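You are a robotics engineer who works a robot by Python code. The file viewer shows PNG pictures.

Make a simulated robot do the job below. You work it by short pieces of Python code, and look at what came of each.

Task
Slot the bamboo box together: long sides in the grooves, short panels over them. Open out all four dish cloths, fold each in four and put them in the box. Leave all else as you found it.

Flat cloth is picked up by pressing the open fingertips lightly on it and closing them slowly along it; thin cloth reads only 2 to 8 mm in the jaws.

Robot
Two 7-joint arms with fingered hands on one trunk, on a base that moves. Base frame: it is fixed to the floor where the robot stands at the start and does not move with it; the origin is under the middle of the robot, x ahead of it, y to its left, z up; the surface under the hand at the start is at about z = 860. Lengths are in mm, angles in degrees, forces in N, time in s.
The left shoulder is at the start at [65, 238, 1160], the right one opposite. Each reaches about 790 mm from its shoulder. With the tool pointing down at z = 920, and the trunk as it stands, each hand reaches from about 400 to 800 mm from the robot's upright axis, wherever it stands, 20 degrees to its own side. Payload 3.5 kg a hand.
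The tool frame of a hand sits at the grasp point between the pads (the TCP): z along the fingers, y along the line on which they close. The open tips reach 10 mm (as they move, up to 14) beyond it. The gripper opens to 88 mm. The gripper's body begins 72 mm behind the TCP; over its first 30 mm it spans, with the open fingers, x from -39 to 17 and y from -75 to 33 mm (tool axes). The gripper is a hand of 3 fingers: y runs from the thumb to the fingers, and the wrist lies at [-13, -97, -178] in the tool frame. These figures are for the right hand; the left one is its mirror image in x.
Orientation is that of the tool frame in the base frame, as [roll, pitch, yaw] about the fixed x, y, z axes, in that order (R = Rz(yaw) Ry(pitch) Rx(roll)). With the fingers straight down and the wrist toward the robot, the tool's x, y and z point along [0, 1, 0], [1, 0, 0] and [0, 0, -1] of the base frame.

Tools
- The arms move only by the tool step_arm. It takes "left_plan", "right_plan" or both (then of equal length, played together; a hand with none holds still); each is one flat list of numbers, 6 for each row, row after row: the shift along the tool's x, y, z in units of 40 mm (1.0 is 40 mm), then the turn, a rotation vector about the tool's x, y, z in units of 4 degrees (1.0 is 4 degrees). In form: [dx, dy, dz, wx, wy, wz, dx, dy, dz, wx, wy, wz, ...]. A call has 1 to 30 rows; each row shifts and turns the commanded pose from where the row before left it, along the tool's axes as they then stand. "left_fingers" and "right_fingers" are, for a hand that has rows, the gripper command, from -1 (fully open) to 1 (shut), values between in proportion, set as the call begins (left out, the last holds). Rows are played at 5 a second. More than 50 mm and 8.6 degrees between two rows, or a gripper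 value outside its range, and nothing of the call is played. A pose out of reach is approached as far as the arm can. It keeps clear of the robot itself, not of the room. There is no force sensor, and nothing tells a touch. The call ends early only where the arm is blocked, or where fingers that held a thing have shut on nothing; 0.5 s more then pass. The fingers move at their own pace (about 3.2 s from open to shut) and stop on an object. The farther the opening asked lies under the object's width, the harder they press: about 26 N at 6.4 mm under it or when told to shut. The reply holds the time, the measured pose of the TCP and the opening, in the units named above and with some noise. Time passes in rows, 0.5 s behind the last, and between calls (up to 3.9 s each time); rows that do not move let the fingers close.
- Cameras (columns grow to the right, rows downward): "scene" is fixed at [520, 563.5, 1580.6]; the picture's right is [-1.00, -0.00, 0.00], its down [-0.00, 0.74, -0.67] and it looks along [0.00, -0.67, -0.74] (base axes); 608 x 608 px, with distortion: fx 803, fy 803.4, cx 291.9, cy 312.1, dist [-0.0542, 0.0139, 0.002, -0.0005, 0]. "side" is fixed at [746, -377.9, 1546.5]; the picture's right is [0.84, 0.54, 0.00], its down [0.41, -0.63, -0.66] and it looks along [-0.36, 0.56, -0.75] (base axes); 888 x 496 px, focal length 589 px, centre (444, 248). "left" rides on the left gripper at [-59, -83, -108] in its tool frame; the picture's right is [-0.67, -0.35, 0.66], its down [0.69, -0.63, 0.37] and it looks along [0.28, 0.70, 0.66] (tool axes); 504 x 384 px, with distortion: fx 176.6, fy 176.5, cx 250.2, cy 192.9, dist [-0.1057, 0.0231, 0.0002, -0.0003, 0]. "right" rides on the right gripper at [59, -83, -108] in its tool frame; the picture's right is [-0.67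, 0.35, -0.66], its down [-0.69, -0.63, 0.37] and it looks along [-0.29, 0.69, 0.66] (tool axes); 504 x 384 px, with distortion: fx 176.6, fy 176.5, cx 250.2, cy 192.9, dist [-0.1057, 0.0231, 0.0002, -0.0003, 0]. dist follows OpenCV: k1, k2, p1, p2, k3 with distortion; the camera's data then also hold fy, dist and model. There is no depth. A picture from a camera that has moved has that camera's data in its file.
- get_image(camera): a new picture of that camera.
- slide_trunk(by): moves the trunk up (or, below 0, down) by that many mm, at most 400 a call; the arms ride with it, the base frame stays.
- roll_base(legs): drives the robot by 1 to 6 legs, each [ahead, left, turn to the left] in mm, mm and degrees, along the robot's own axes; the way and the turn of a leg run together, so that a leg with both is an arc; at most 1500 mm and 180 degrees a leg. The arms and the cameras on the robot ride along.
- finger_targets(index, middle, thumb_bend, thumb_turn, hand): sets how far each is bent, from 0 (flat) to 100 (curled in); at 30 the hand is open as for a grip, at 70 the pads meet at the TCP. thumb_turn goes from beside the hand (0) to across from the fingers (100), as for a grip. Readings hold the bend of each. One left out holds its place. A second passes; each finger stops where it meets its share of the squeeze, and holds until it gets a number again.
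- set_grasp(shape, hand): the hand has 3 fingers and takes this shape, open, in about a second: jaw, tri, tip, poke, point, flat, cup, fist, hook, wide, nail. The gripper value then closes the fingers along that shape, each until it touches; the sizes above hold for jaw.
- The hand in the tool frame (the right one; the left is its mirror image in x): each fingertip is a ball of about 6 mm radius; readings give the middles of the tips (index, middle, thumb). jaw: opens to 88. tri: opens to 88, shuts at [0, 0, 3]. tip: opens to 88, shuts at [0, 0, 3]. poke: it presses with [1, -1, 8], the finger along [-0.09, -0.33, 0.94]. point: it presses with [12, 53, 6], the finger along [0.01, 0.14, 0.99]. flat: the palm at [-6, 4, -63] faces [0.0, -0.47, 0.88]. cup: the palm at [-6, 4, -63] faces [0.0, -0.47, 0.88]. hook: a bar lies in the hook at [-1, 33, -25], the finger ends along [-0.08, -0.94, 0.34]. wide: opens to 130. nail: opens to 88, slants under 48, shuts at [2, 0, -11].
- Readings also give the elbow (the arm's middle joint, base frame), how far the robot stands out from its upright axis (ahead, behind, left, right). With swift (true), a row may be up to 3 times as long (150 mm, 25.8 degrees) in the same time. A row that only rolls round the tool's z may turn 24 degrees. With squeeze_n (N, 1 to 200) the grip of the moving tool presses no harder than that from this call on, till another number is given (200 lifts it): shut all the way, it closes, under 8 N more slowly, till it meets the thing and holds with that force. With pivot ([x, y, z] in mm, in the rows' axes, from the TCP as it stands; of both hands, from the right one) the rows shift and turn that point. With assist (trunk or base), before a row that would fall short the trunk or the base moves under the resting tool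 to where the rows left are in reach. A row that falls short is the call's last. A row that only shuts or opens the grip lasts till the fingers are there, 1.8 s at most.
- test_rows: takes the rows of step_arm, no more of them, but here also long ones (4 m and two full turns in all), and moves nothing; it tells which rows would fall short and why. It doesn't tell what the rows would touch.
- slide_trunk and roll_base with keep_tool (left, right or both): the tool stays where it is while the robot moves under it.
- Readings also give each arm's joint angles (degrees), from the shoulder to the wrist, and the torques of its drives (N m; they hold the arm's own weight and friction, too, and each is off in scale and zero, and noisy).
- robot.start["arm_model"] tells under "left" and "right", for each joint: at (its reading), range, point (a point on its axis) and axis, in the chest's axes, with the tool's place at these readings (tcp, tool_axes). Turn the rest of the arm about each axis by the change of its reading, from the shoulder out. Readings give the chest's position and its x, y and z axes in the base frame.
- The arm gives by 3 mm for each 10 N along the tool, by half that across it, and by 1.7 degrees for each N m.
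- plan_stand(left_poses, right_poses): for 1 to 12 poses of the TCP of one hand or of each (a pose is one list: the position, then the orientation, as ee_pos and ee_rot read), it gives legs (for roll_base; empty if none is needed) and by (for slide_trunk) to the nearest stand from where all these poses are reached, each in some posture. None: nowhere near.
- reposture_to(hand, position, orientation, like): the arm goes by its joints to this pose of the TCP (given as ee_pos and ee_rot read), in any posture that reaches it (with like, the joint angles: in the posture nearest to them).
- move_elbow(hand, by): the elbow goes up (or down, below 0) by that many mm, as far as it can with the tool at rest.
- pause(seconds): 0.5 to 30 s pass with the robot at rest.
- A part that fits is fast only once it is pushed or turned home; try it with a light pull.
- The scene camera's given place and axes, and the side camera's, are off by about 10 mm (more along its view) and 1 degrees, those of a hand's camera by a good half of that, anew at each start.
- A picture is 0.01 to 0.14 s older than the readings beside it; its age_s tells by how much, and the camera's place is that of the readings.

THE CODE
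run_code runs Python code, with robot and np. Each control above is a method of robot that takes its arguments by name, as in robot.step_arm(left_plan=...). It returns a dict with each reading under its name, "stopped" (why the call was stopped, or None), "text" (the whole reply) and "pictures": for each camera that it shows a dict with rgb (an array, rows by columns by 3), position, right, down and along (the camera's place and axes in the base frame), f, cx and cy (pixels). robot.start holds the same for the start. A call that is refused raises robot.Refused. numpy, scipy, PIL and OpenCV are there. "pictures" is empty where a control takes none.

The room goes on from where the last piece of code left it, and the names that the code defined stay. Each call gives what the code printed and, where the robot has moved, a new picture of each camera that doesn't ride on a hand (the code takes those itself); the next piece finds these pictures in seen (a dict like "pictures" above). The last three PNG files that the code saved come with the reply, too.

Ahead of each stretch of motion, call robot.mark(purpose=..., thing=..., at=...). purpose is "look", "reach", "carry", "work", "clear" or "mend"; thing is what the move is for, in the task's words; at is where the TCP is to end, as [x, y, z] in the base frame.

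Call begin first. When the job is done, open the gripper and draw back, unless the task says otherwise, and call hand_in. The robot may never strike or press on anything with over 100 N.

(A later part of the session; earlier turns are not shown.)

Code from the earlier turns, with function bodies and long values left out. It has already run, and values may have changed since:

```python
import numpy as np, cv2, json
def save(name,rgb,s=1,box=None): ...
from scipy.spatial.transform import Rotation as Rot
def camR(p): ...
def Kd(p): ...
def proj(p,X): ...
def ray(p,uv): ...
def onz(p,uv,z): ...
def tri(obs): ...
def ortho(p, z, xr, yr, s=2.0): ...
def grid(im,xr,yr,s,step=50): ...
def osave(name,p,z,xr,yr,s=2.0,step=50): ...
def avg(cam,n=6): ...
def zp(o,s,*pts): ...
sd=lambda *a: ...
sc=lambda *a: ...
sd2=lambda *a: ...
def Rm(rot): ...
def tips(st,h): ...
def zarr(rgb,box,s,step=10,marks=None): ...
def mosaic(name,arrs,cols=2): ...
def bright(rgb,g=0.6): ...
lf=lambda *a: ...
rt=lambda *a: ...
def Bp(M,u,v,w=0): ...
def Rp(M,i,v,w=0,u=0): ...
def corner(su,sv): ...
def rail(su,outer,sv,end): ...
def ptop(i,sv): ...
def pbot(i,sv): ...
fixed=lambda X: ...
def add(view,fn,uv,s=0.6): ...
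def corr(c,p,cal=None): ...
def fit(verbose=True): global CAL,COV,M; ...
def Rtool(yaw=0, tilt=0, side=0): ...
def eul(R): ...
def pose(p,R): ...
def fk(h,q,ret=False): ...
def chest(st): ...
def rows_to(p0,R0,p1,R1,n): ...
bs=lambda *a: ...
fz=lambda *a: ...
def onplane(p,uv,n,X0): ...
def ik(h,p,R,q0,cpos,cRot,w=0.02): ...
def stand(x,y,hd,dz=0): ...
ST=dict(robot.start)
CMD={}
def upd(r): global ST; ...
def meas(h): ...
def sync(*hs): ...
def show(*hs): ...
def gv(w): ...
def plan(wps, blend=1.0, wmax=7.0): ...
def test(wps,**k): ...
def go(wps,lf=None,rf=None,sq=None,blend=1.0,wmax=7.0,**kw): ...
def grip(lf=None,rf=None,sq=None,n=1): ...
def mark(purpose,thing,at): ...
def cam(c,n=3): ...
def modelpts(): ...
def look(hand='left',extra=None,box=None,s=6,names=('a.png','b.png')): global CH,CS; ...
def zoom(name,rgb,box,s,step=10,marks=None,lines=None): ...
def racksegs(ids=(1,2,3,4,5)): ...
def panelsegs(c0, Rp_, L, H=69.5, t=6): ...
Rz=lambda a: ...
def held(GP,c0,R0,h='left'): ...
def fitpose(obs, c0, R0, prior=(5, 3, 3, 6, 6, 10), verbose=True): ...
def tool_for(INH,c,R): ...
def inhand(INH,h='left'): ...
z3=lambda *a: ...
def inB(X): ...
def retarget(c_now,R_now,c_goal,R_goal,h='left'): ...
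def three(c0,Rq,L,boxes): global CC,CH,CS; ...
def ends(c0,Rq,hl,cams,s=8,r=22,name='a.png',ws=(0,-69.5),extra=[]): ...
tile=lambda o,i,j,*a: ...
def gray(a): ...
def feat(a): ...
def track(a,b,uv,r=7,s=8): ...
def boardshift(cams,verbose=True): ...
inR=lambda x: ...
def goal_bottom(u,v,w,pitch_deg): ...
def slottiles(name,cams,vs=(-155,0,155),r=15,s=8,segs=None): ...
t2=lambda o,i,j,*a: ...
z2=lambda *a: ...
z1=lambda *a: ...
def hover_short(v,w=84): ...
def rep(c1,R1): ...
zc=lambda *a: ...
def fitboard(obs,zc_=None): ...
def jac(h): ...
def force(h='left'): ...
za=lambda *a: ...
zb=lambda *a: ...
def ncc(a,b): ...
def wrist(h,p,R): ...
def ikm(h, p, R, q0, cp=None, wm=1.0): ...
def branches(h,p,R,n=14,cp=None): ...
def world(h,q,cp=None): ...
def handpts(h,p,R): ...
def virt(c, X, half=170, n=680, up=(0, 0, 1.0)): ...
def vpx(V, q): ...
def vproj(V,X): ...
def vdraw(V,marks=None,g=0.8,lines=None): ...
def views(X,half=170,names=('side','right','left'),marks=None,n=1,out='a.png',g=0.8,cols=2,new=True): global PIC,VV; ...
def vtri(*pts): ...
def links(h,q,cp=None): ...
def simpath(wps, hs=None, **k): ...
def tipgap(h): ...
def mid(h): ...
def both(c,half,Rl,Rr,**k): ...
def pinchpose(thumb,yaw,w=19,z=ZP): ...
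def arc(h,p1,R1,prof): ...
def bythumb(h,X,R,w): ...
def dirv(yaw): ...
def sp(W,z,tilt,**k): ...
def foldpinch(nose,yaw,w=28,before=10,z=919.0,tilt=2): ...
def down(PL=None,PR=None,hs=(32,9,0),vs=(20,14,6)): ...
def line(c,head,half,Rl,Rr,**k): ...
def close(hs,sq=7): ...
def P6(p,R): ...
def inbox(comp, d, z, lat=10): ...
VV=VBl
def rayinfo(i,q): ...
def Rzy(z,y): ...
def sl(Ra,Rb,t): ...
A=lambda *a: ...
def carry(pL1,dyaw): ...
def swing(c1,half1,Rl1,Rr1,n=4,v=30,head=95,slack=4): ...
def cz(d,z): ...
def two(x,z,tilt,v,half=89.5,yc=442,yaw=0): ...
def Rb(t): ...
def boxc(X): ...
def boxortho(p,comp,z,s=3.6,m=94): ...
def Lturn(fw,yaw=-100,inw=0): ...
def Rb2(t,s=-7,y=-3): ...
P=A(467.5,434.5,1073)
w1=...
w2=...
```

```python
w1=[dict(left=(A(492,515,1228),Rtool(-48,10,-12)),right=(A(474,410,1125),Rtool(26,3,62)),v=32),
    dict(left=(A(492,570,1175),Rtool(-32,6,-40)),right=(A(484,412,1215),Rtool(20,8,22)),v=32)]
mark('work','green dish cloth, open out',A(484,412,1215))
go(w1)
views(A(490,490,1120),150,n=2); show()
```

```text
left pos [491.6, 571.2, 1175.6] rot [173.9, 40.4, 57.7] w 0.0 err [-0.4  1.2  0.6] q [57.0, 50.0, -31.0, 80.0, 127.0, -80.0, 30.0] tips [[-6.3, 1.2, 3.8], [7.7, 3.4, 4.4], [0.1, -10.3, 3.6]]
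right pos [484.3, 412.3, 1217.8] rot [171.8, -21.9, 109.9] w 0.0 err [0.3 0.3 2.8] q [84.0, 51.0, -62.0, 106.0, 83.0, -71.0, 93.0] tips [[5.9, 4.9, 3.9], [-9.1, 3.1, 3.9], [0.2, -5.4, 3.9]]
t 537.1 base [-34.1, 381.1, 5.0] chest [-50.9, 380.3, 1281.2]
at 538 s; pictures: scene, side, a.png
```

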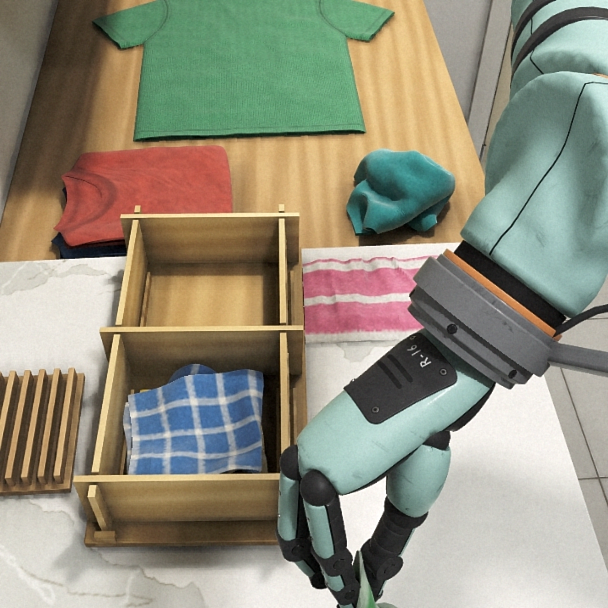

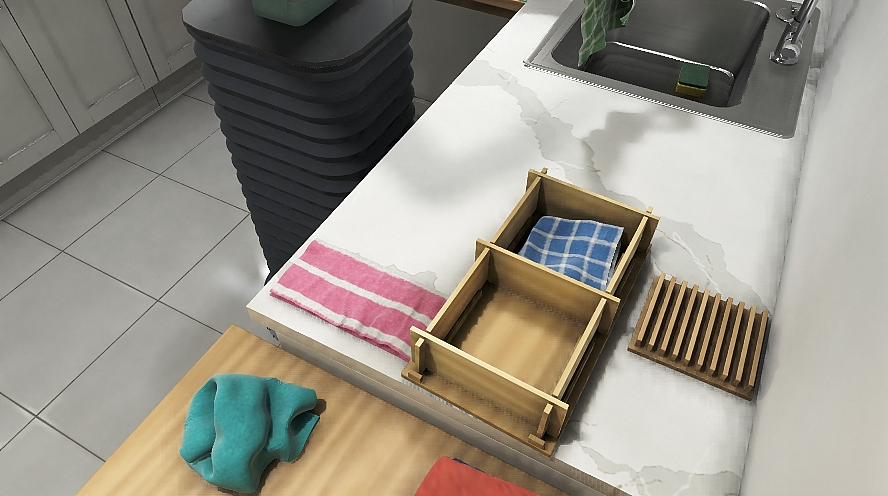

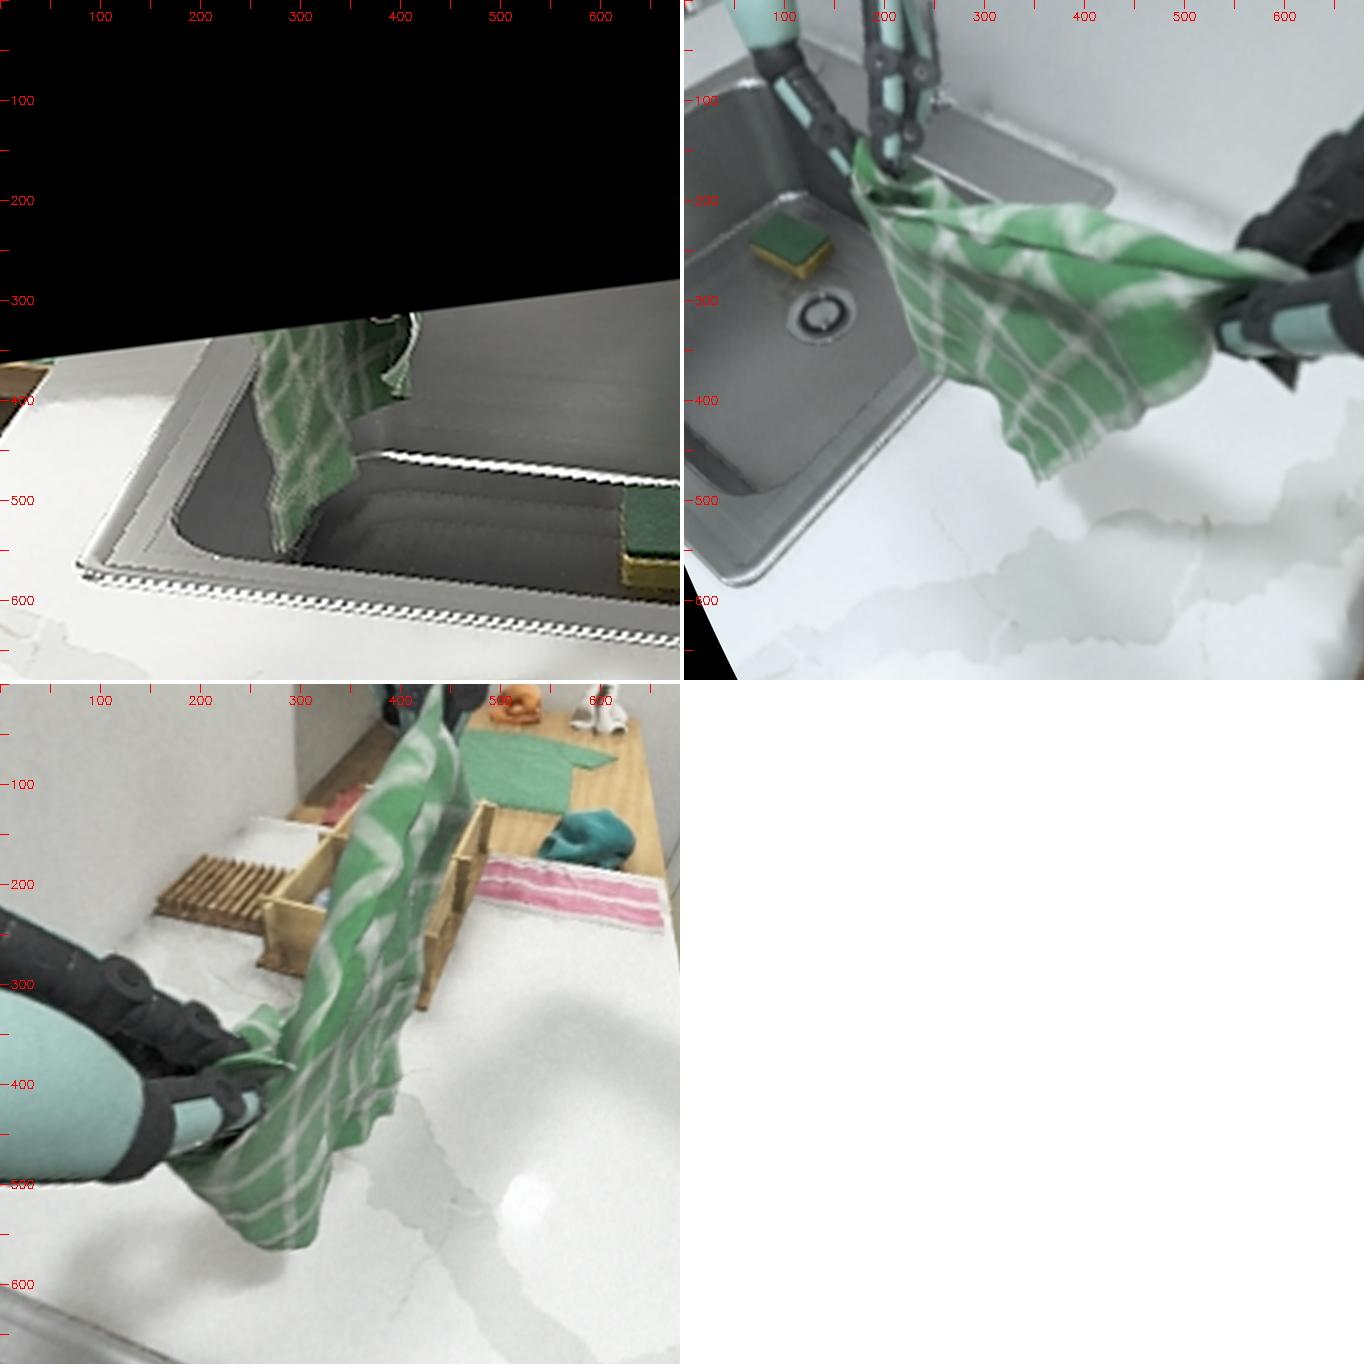

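```python
w2=[dict(left=(A(493,574,1172),Rtool(-31,6,-42)),right=(A(485,413,1222),Rtool(20,8,20)),v=4),
    dict(left=(A(497,600,1160),Rtool(-22,4,-56)),right=(A(487,415,1238),Rtool(18,9,12)),v=14),
    dict(left=(A(505,595,1095),Rtool(-5,0,-86)),right=(A(490,425,1266),Rtool(16,12,0)),v=28,hold=2)]
go(w2,lf=gv(26))
views(A(490,435,1110),170,n=2); show()
```

```text
left pos [504.5, 594.4, 1095.0] rot [-174.0, 86.2, 90.9] w 26.7 err [-0.5 -0.6  0. ] q [33.0, 37.0, -17.0, 72.0, 141.0, -61.0, 24.0] tips [[-5.3, 18.5, 3.5], [9.2, 18.8, 2.5], [-0.6, -19.6, 2.0]]
right pos [489.9, 425.1, 1268.5] rot [168.2, -0.1, 105.8] w 0.0 err [-0.1  0.1  2.5] q [101.0, 43.0, -70.0, 100.0, 89.0, -93.0, 100.0] tips [[5.9, 4.9, 3.9], [-8.4, 3.2, 2.5], [0.0, -4.9, 3.4]]
t 540.7 base [-34.1, 381.1, 5.0] chest [-51.2, 380.4, 1281.2]
at 544 s; pictures: scene, side, a.png
```

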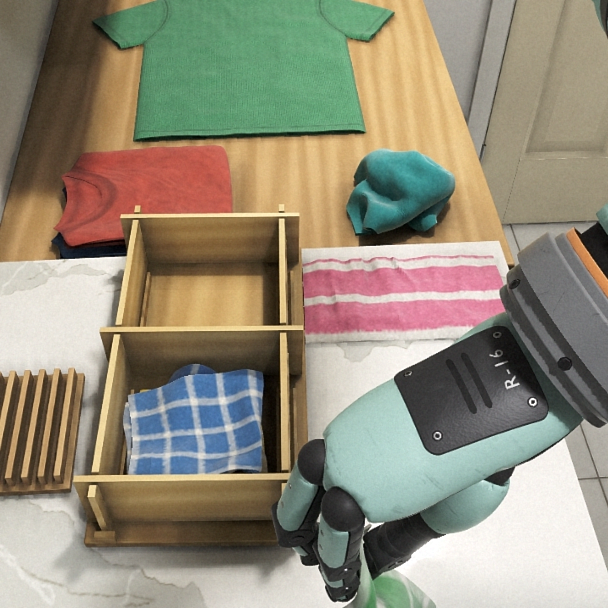

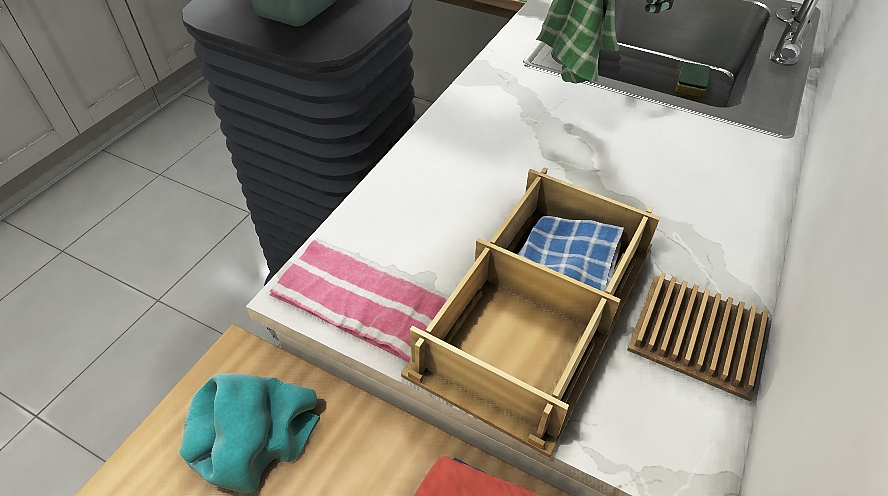

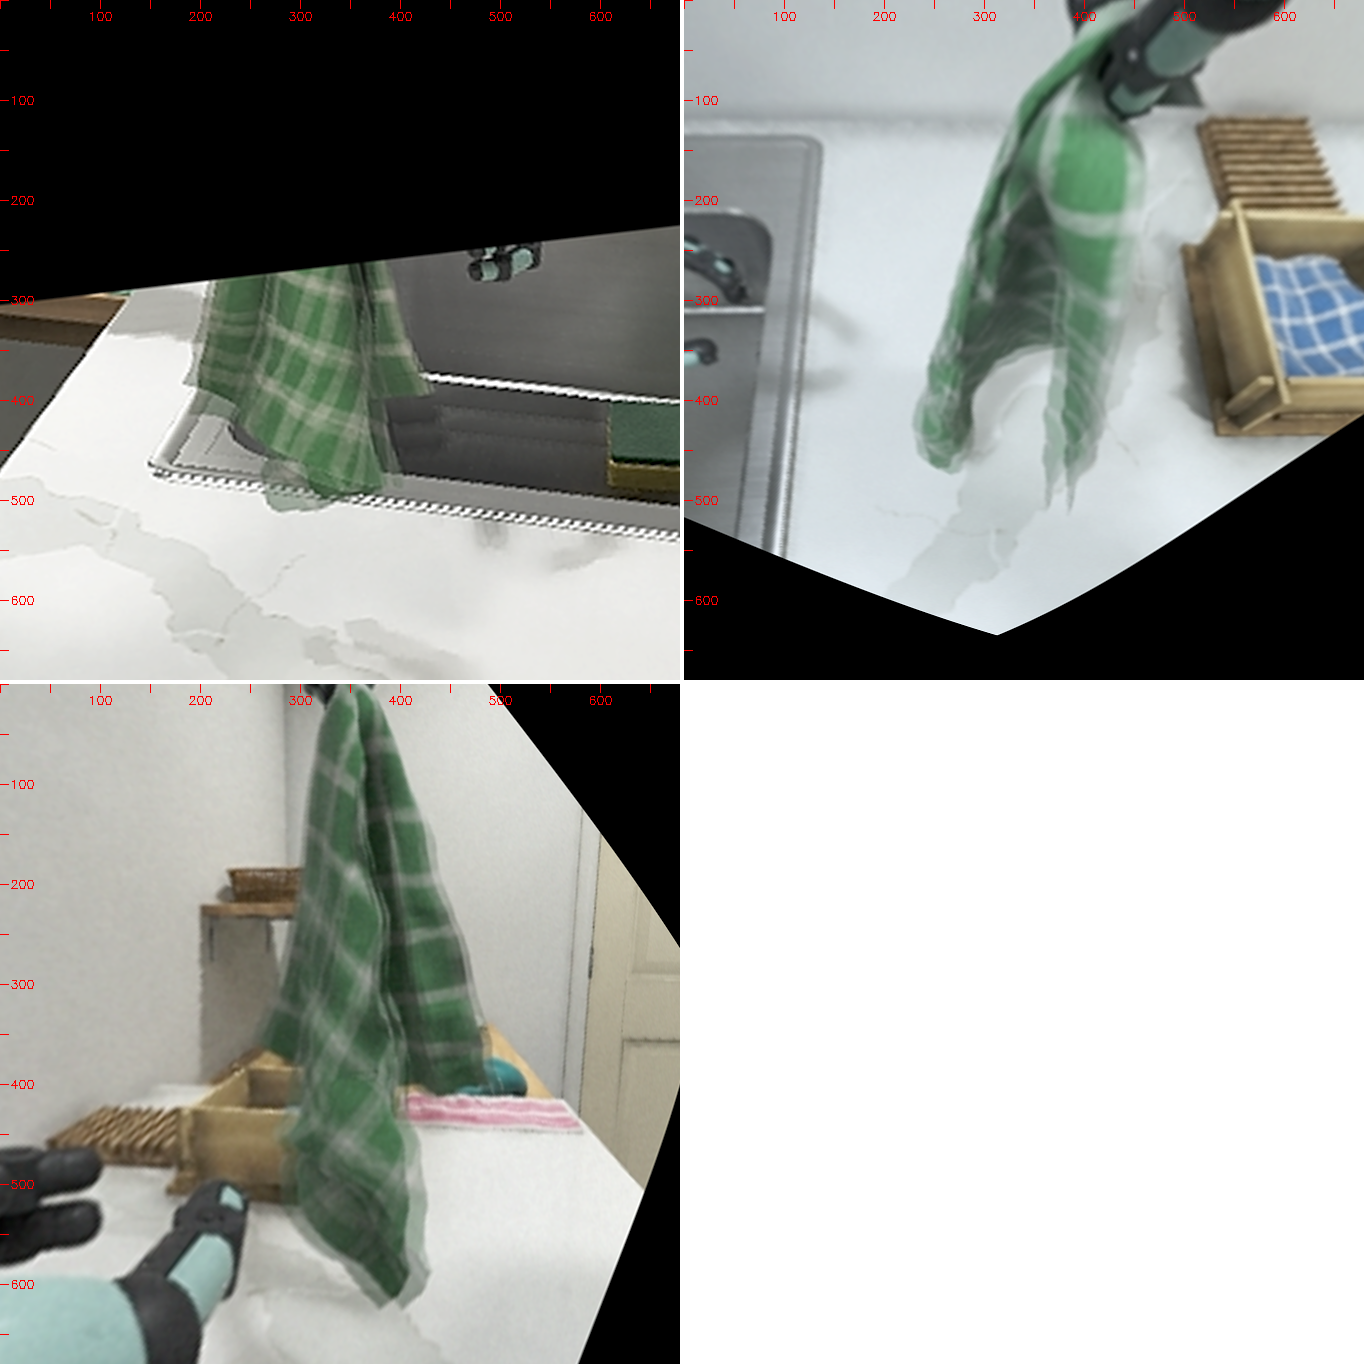

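```python
views(A(490,440,1100),170,n=1); print(ST['time_s'])
```

```text
540.7
at 547 s; pictures: a.png
```

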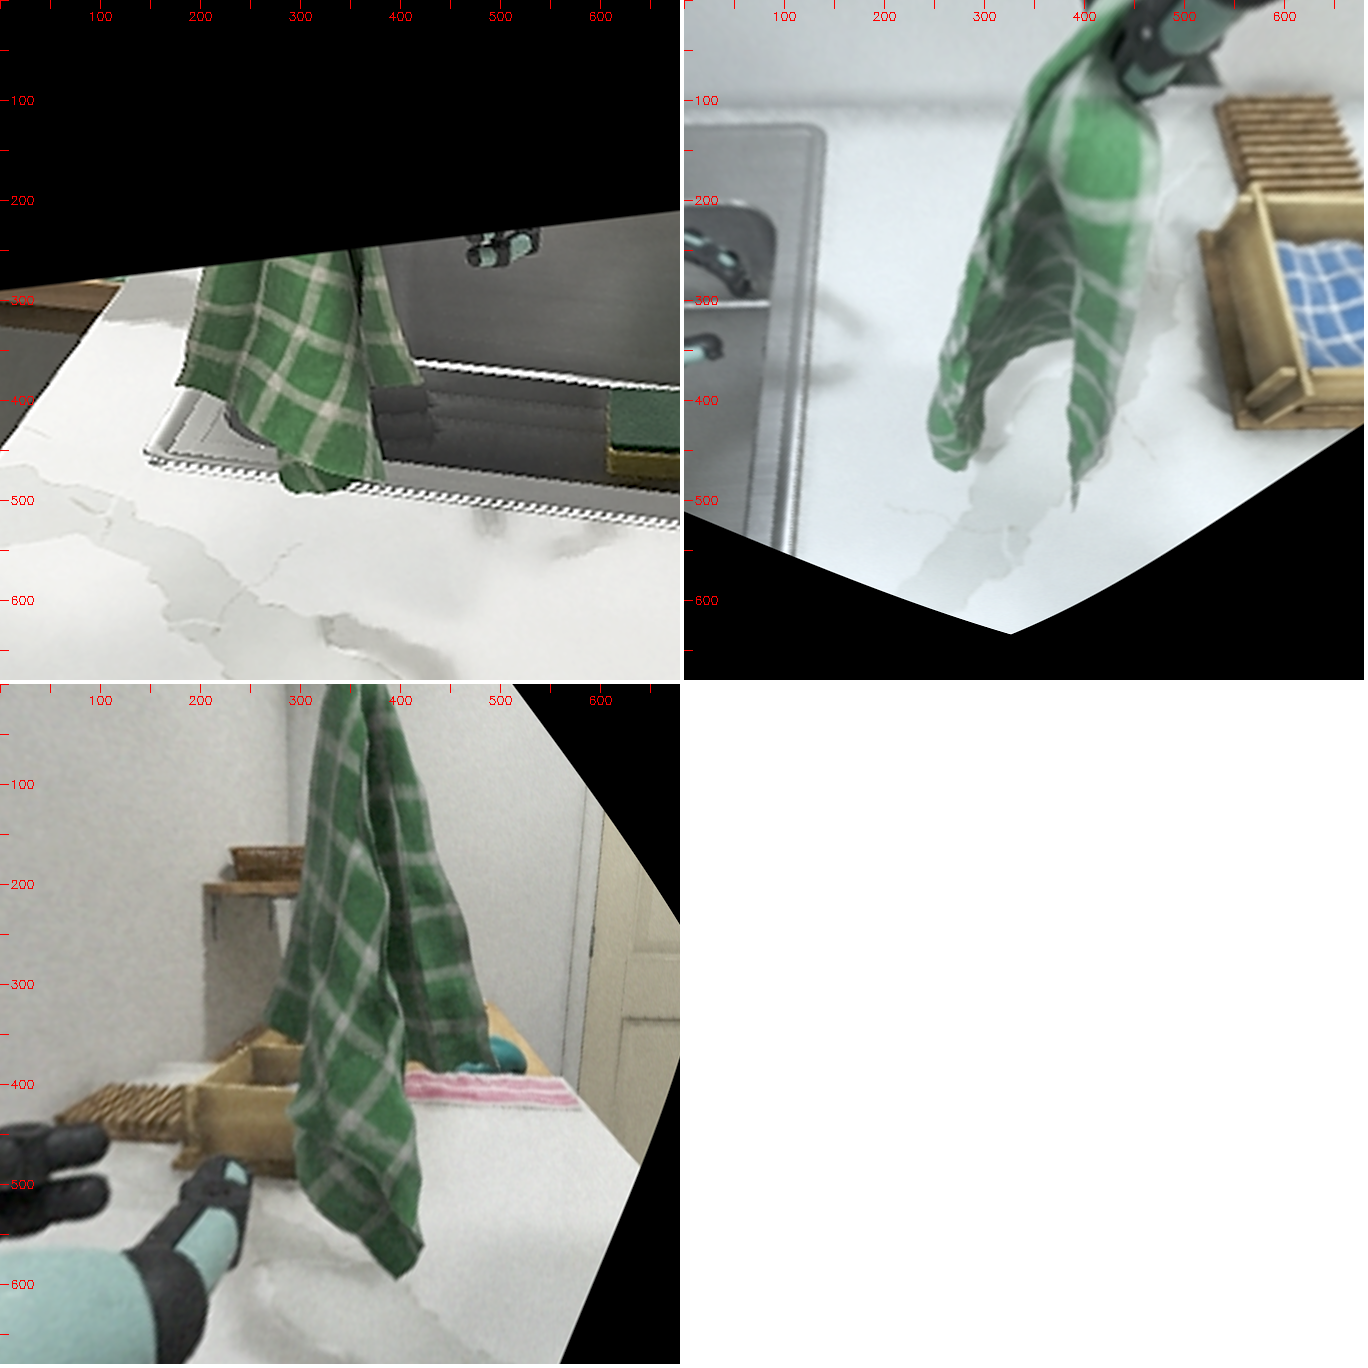

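```python
print(vtri((0,(178,385)),(1,(390,510)),(2,(500,385))))
print(vtri((0,(385,480)),(2,(268,335))))
print(vtri((0,(300,490)),(1,(270,470)),(2,(400,590))))
views(A(485,450,1060),100,n=1,g=0.65)
```

```text
(array([ 411.1,  414.6, 1074.5]), [[-0.7, 0.0], [-0.7, -0.1], [-0.5, -1.0]])
(array([ 549.2,  351.8, 1082. ]), [[7.2, 0.4], [3.2, 4.0]])
(array([452.3, 476.2, 985.9]), [[-1.7, -1.8], [4.4, -1.2], [-1.8, 2.4]])
at 547 s; pictures: a.png
```

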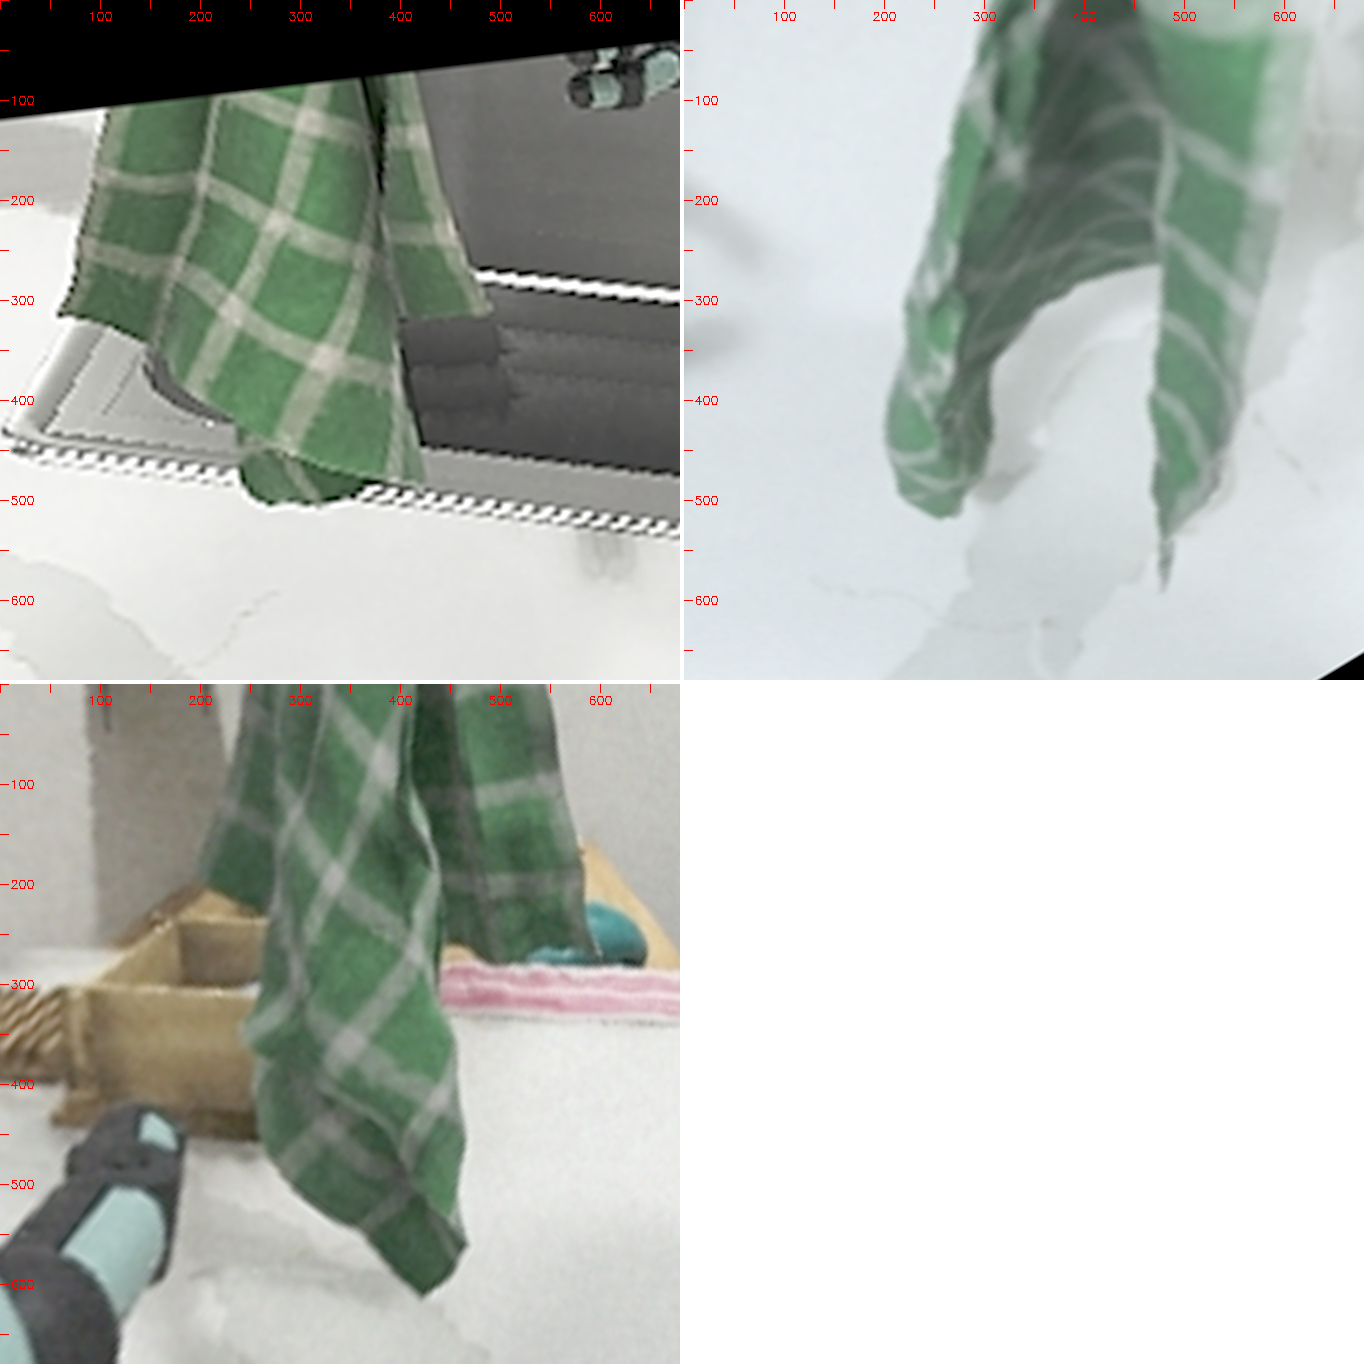

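```python
print('b tip',vtri((0,(490,316)),(2,(197,196))))
print('b e1',vtri((0,(456,238)),(2,(224,125))))
print('b e2',vtri((0,(425,135)),(2,(243,42))))
print('a tip',vtri((0,(58,316)),(1,(480,590)),(2,(603,275))))
print('a e1',vtri((0,(78,248)),(2,(585,198))))
print('a cross',vtri((0,(178,272)),(2,(485,200))))
print('a bot1',vtri((0,(158,350)),(2,(497,272))))
Cb=vtri((0,(490,316)),(2,(197,196)))[0]
views(Cb+A(-10,0,15),50,n=3,g=0.6,marks=[Cb])
```

```text
b tip (array([ 538.7,  418. , 1093.9]), [[0.1, 0.0], [0.0, 0.0]])
b e1 (array([ 528.5,  417.9, 1116.8]), [[0.1, 0.0], [0.0, 0.1]])
b e2 (array([ 517.5,  427.5, 1142.1]), [[0.7, 0.1], [0.5, 0.5]])
a tip (array([ 410.4,  414.5, 1074.3]), [[-0.2, 0.1], [-0.9, 0.4], [-0.3, -0.8]])
a e1 (array([ 417.3,  415.1, 1097.7]), [[-0.2, -0.2], [-0.3, -0.1]])
a cross (array([ 447.5,  414.1, 1095.5]), [[-0.4, -0.3], [-0.5, -0.3]])
a bot1 (array([ 442.5,  409.8, 1071.5]), [[-0.3, -0.2], [-0.4, -0.3]])
at 547 s; pictures: a.png
```

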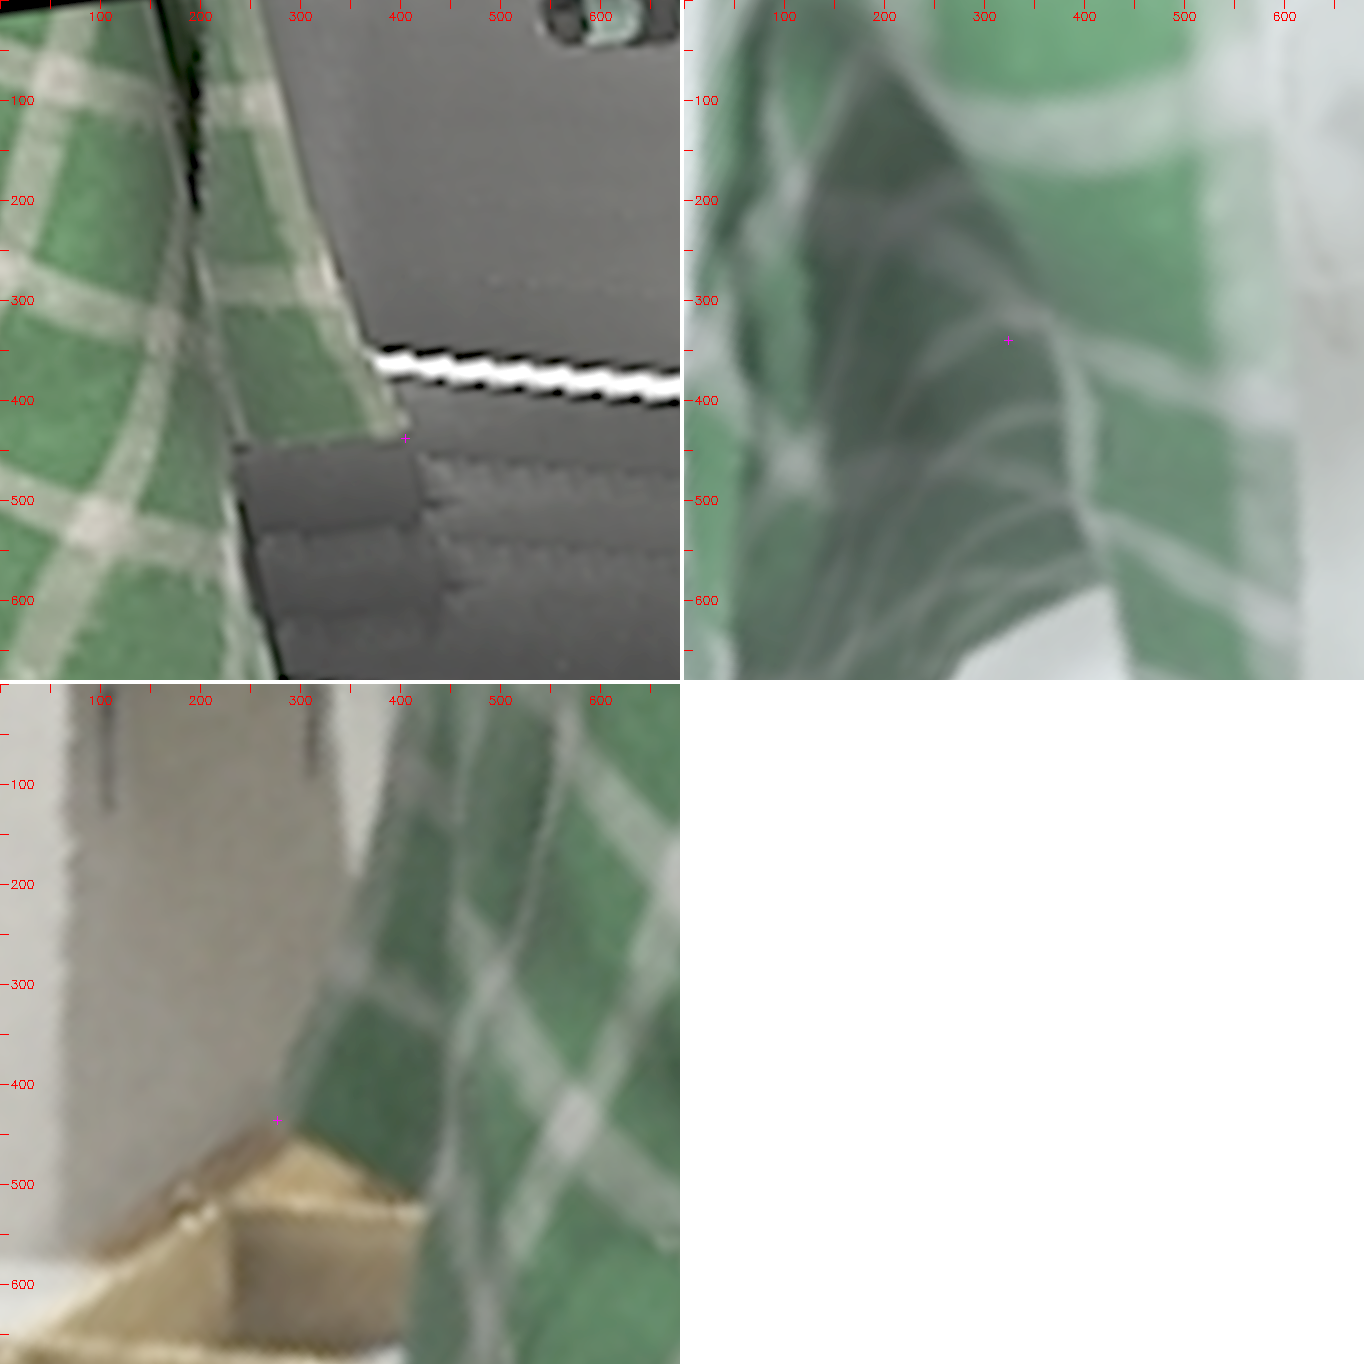

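```python
def line3(i,a,b,j,c,d):
    # 3D direction of a line seen in two views
    def pl(V,p,q):
        r1=vpx(V,p); r2=vpx(V,q); return r1,r2
    X1,_=tri([vpx(VV[i],a),vpx(VV[j],c)])
    best=None
    for t in np.linspace(0.2,2,91):
        q=np.array(c)+(np.array(d)-np.array(c))*t
        X,e=tri([vpx(VV[i],b),vpx(VV[j],q)])
        s=np.abs(e).sum()
        if best is None or s<best[0]: best=(s,X,t)
    return X1.round(1),best[1].round(1),round(best[0],2),best[2]
print(line3(0,(407,436),(240,446),2,(278,438),(420,522)))
print(line3(0,(335,285),(212,285),2,(342,283),(440,335)))
```

```text
(array([ 538.5,  418.8, 1093.7]), array([ 510.5,  427.4, 1083.4]), np.float64(0.0), np.float64(1.1400000000000001))
(array([ 527.9,  418.9, 1117.5]), array([ 506.3,  427.8, 1110. ]), np.float64(0.0), np.float64(1.3))
at 547 s; pictures: none, as the robot has not moved
```

```python
pR0,RR0=CMD['right']
Q=Rot.from_euler('z',90,degrees=True).as_matrix(); pR1=A(462,412,1266)
fR=lambda X:pR1+Q@(X-pR0)
P=fR(A(526,421.2,1101.5)); print(P, fR(A(452,476,986)), fR(A(410,414,1074)))
Rl=Rtool(-20,0,-88)
wps=[dict(right=(pR1,Q@RR0),left=(P+75*dirv(70),Rl),v=20,w=5.5)]
test(wps+[dict(left=(P,Rl),v=15)]); simpath(wps+[dict(left=(P,Rl),v=15)])
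```

```text
[ 465.8  448.  1101.5] [411. 374. 986.] [ 473.  332. 1074.]
23 rows: every row is in reach
left lowest elbow [ 164.  740. 1078.] min wrist z 1095.0 max err 0.0 end q [ 38.  27. -26.  76. 137. -60.  26.]
right lowest elbow [ 321.   83. 1297.] min wrist z 1420.0 max err 0.0 end q [  83.   35.  -42.   68.  146. -102.  -16.]
at 547 s; pictures: scene, side
```

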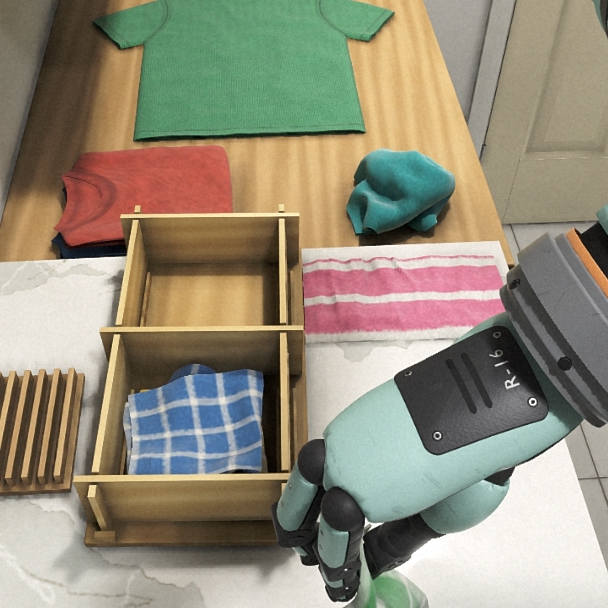

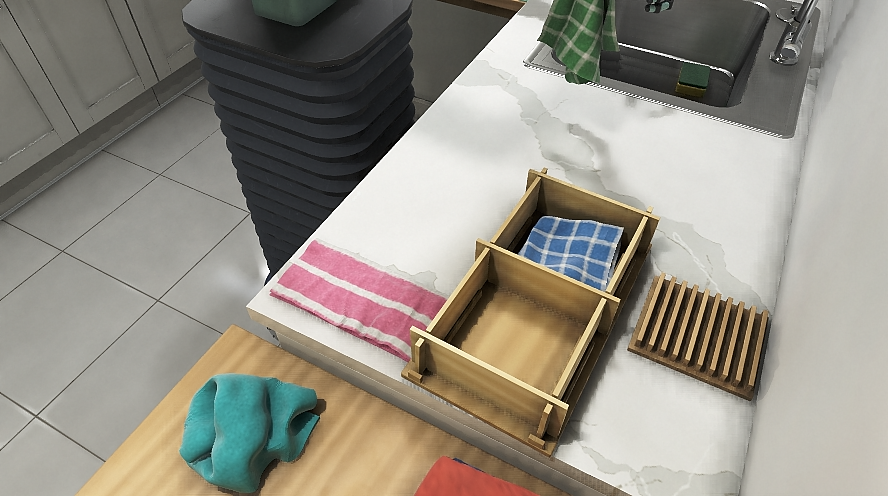

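```python
mark('reach','green dish cloth second corner',P)
wps[0]['hold']=2
go(wps,lf=gv(24))
show()
```

```text
left pos [491.1, 518.6, 1103.1] rot [-179.9, 88.6, 70.0] w 25.3 err [-0.4  0.1  1.6] q [40.0, 28.0, -18.0, 66.0, 144.0, -75.0, 27.0] tips [[-4.8, 18.0, 2.8], [9.1, 18.0, 2.7], [0.3, -18.2, 1.5]]
right pos [461.8, 411.7, 1268.4] rot [167.7, 0.1, -164.1] w 0.0 err [-0.2 -0.3  2.4] q [84.0, 36.0, -44.0, 70.0, 147.0, -100.0, -17.0] tips [[6.1, 4.9, 3.9], [-9.2, 2.9, 4.1], [-1.4, -5.4, 2.5]]
t 550.9 base [-34.1, 381.1, 5.0] chest [-50.6, 379.9, 1280.9]
at 551 s; pictures: scene, side
```

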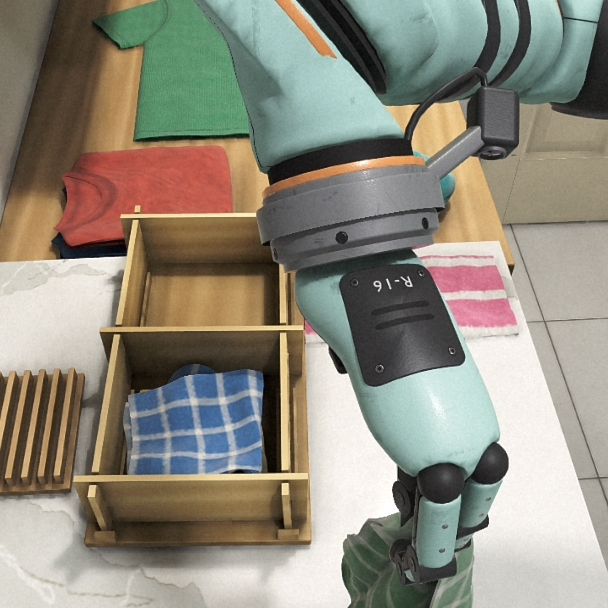

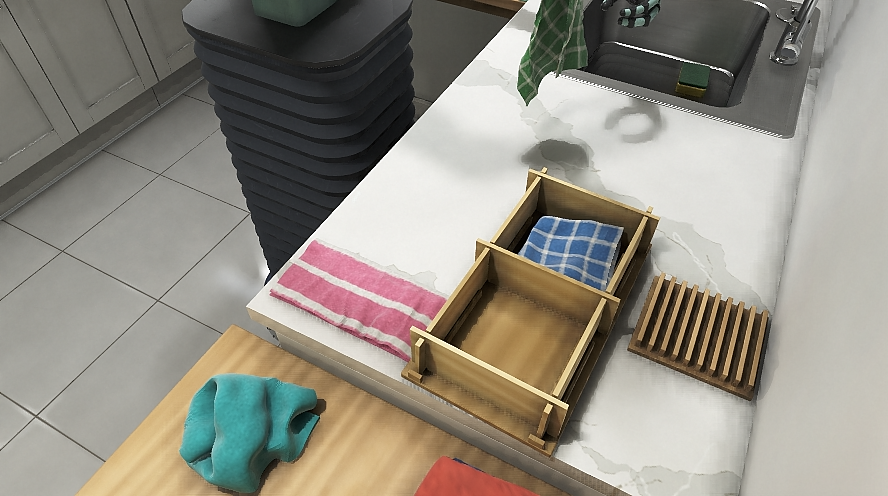

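```python
views(P,60,n=2,g=0.65,marks=[P])
```

```text
at 552 s; pictures: a.png
```

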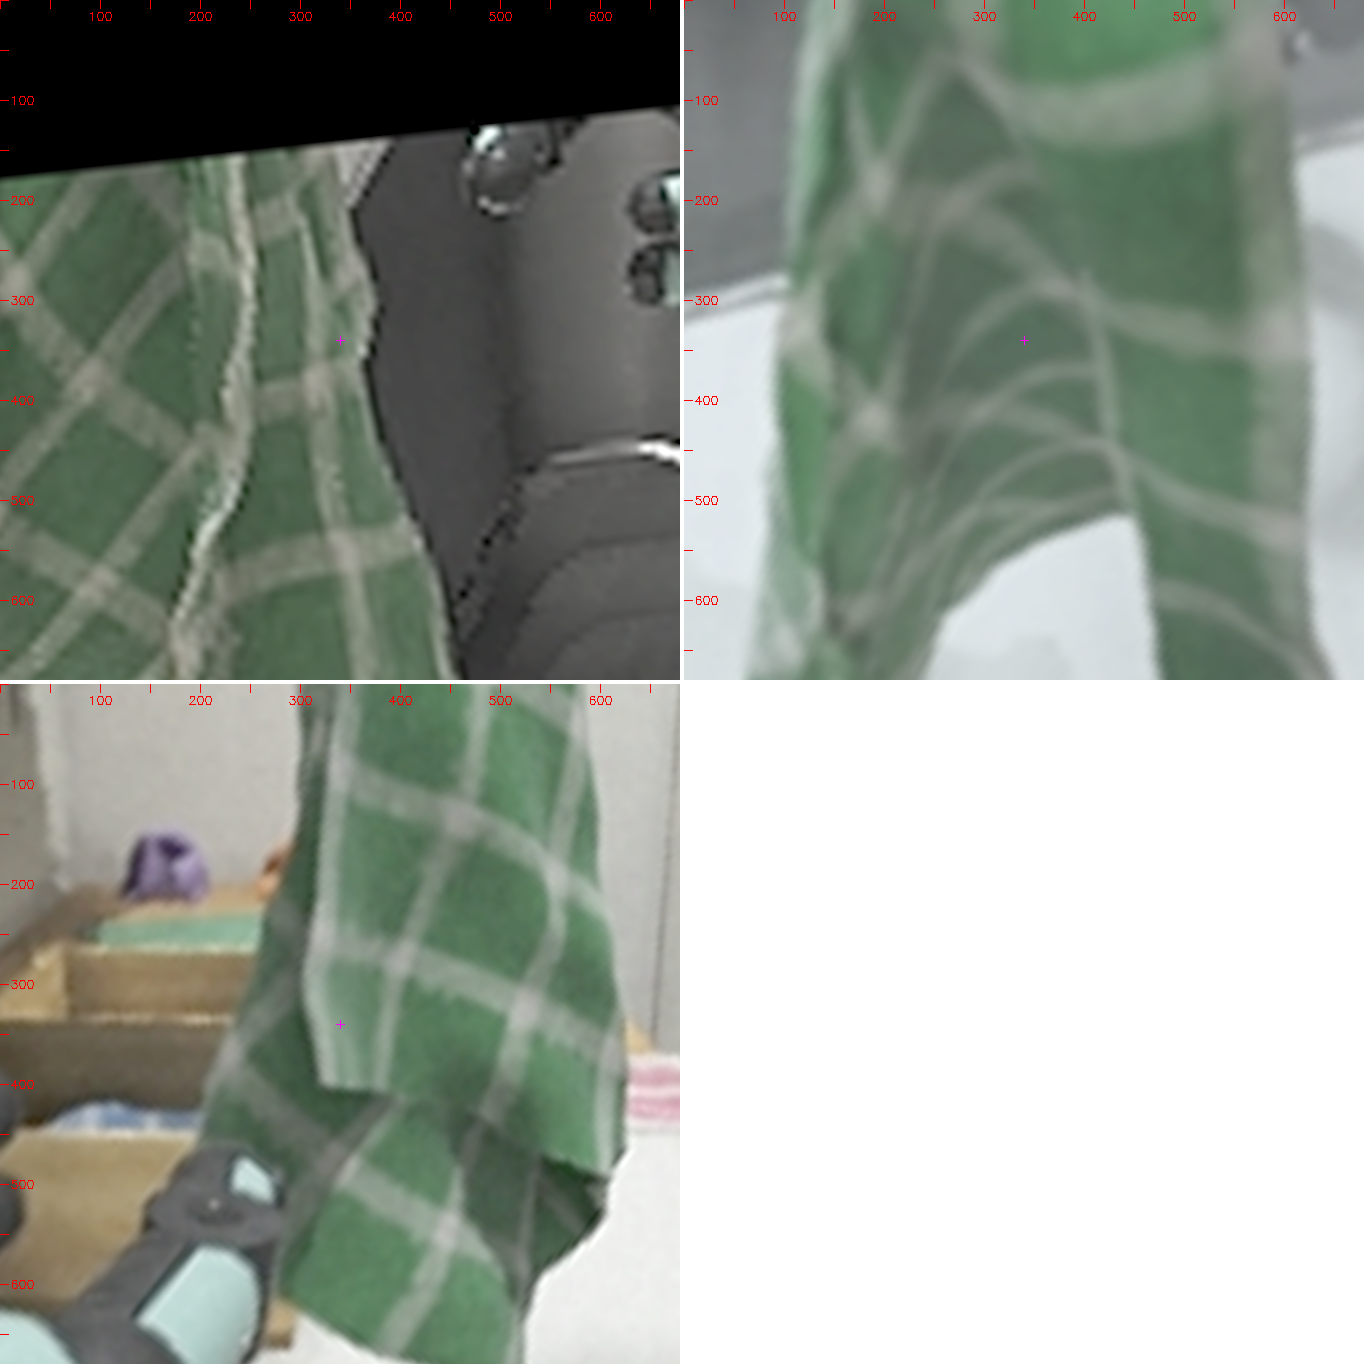

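```python
pts=[fR(A(538.6,418.5,1093.8)),fR(A(528,418.9,1117.5)),fR(A(510.5,427.4,1083.4)),fR(A(506.3,427.8,1110))]
print(np.round(pts,1))
views(P,45,names=('side','scene','left'),n=3,g=0.65,marks=pts)
```

```text
[[ 468.5  460.6 1093.8]
 [ 468.1  450.  1117.5]
 [ 459.6  432.5 1083.4]
 [ 459.2  428.3 1110. ]]
at 552 s; pictures: a.png
```

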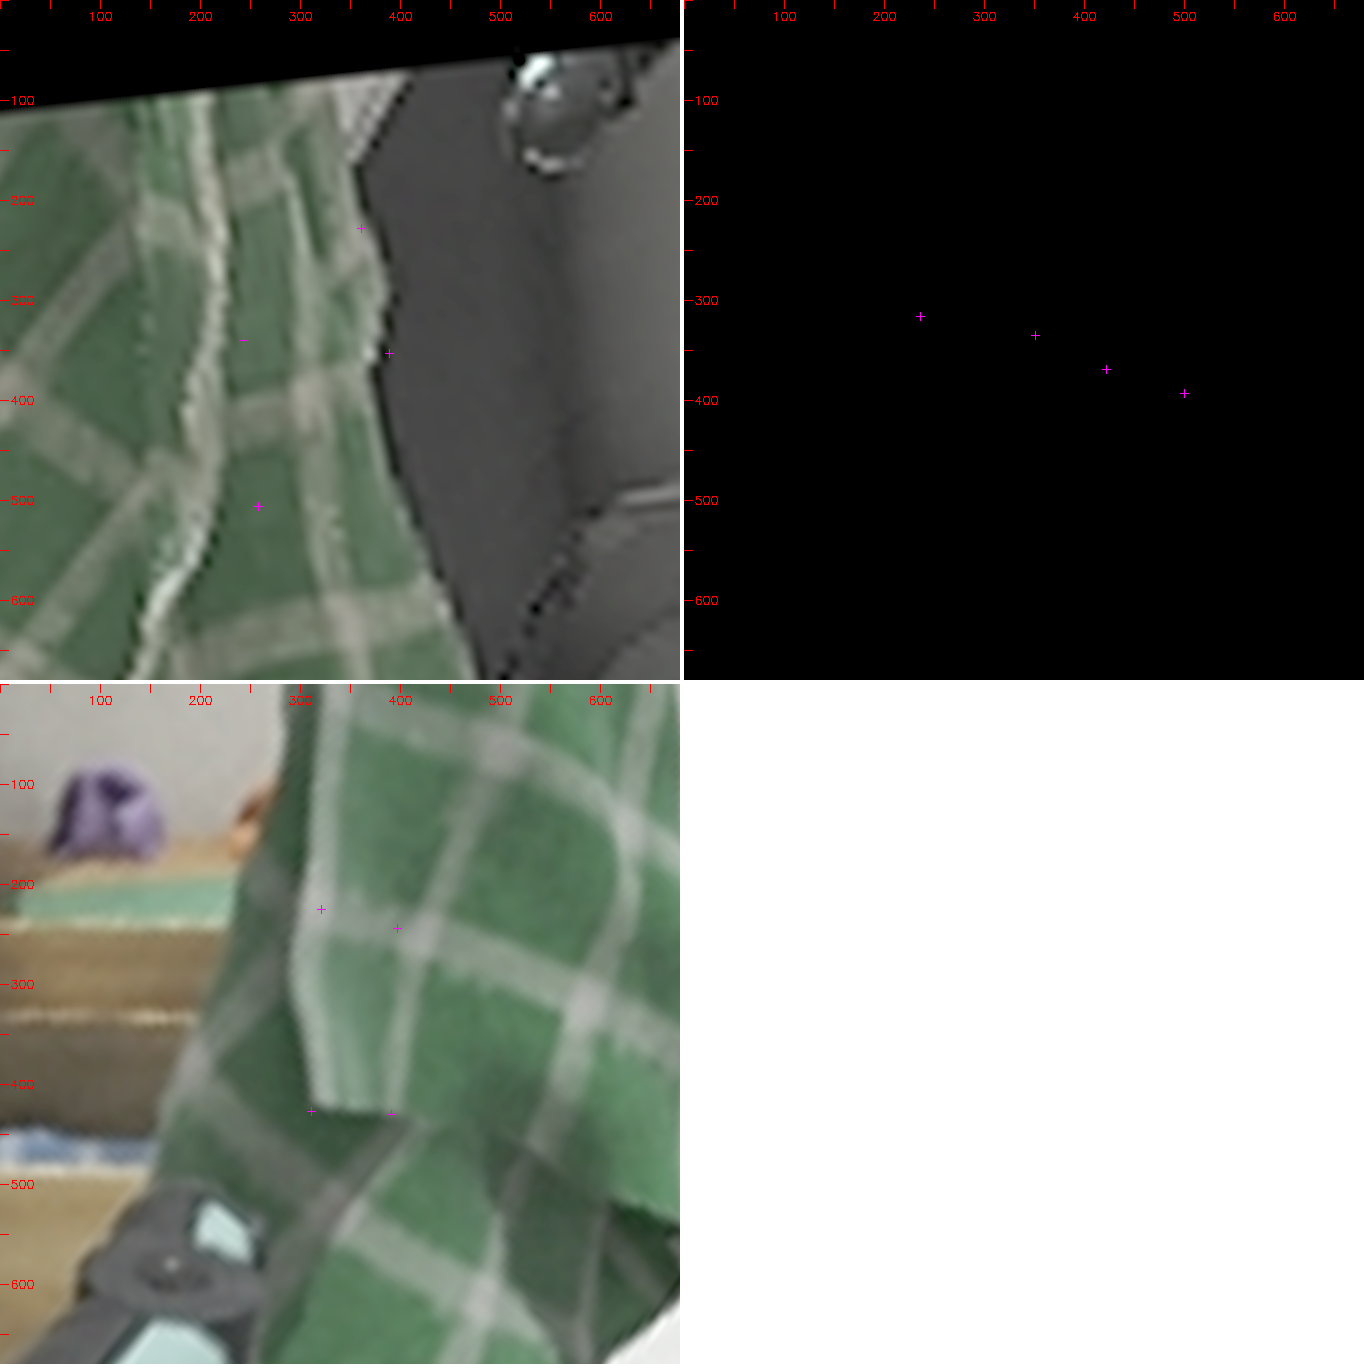

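```python
P=A(465,448,1100)
go([dict(left=(P+28*dirv(72),Rl),v=24),dict(left=(P,Rl),v=12)])
views(P,45,names=('side','right','left'),n=3,g=0.65,marks=[P]); show()
```

```text
left pos [464.1, 448.1, 1101.5] rot [-179.9, 88.5, 70.0] w 25.3 err [-0.9  0.1  1.5] q [36.0, 24.0, -22.0, 78.0, 133.0, -63.0, 30.0] tips [[-4.8, 18.0, 2.8], [9.1, 18.0, 2.7], [0.3, -18.2, 1.5]]
right pos [461.7, 411.6, 1268.2] rot [167.8, 0.0, -164.2] w 0.0 err [-0.3 -0.4  2.2] q [84.0, 36.0, -44.0, 70.0, 147.0, -99.0, -16.0] tips [[6.1, 4.9, 3.9], [-9.2, 2.9, 4.1], [-1.4, -5.4, 2.5]]
t 553.9 base [-34.1, 381.1, 5.0] chest [-50.8, 379.7, 1280.9]
at 557 s; pictures: scene, side, a.png
```

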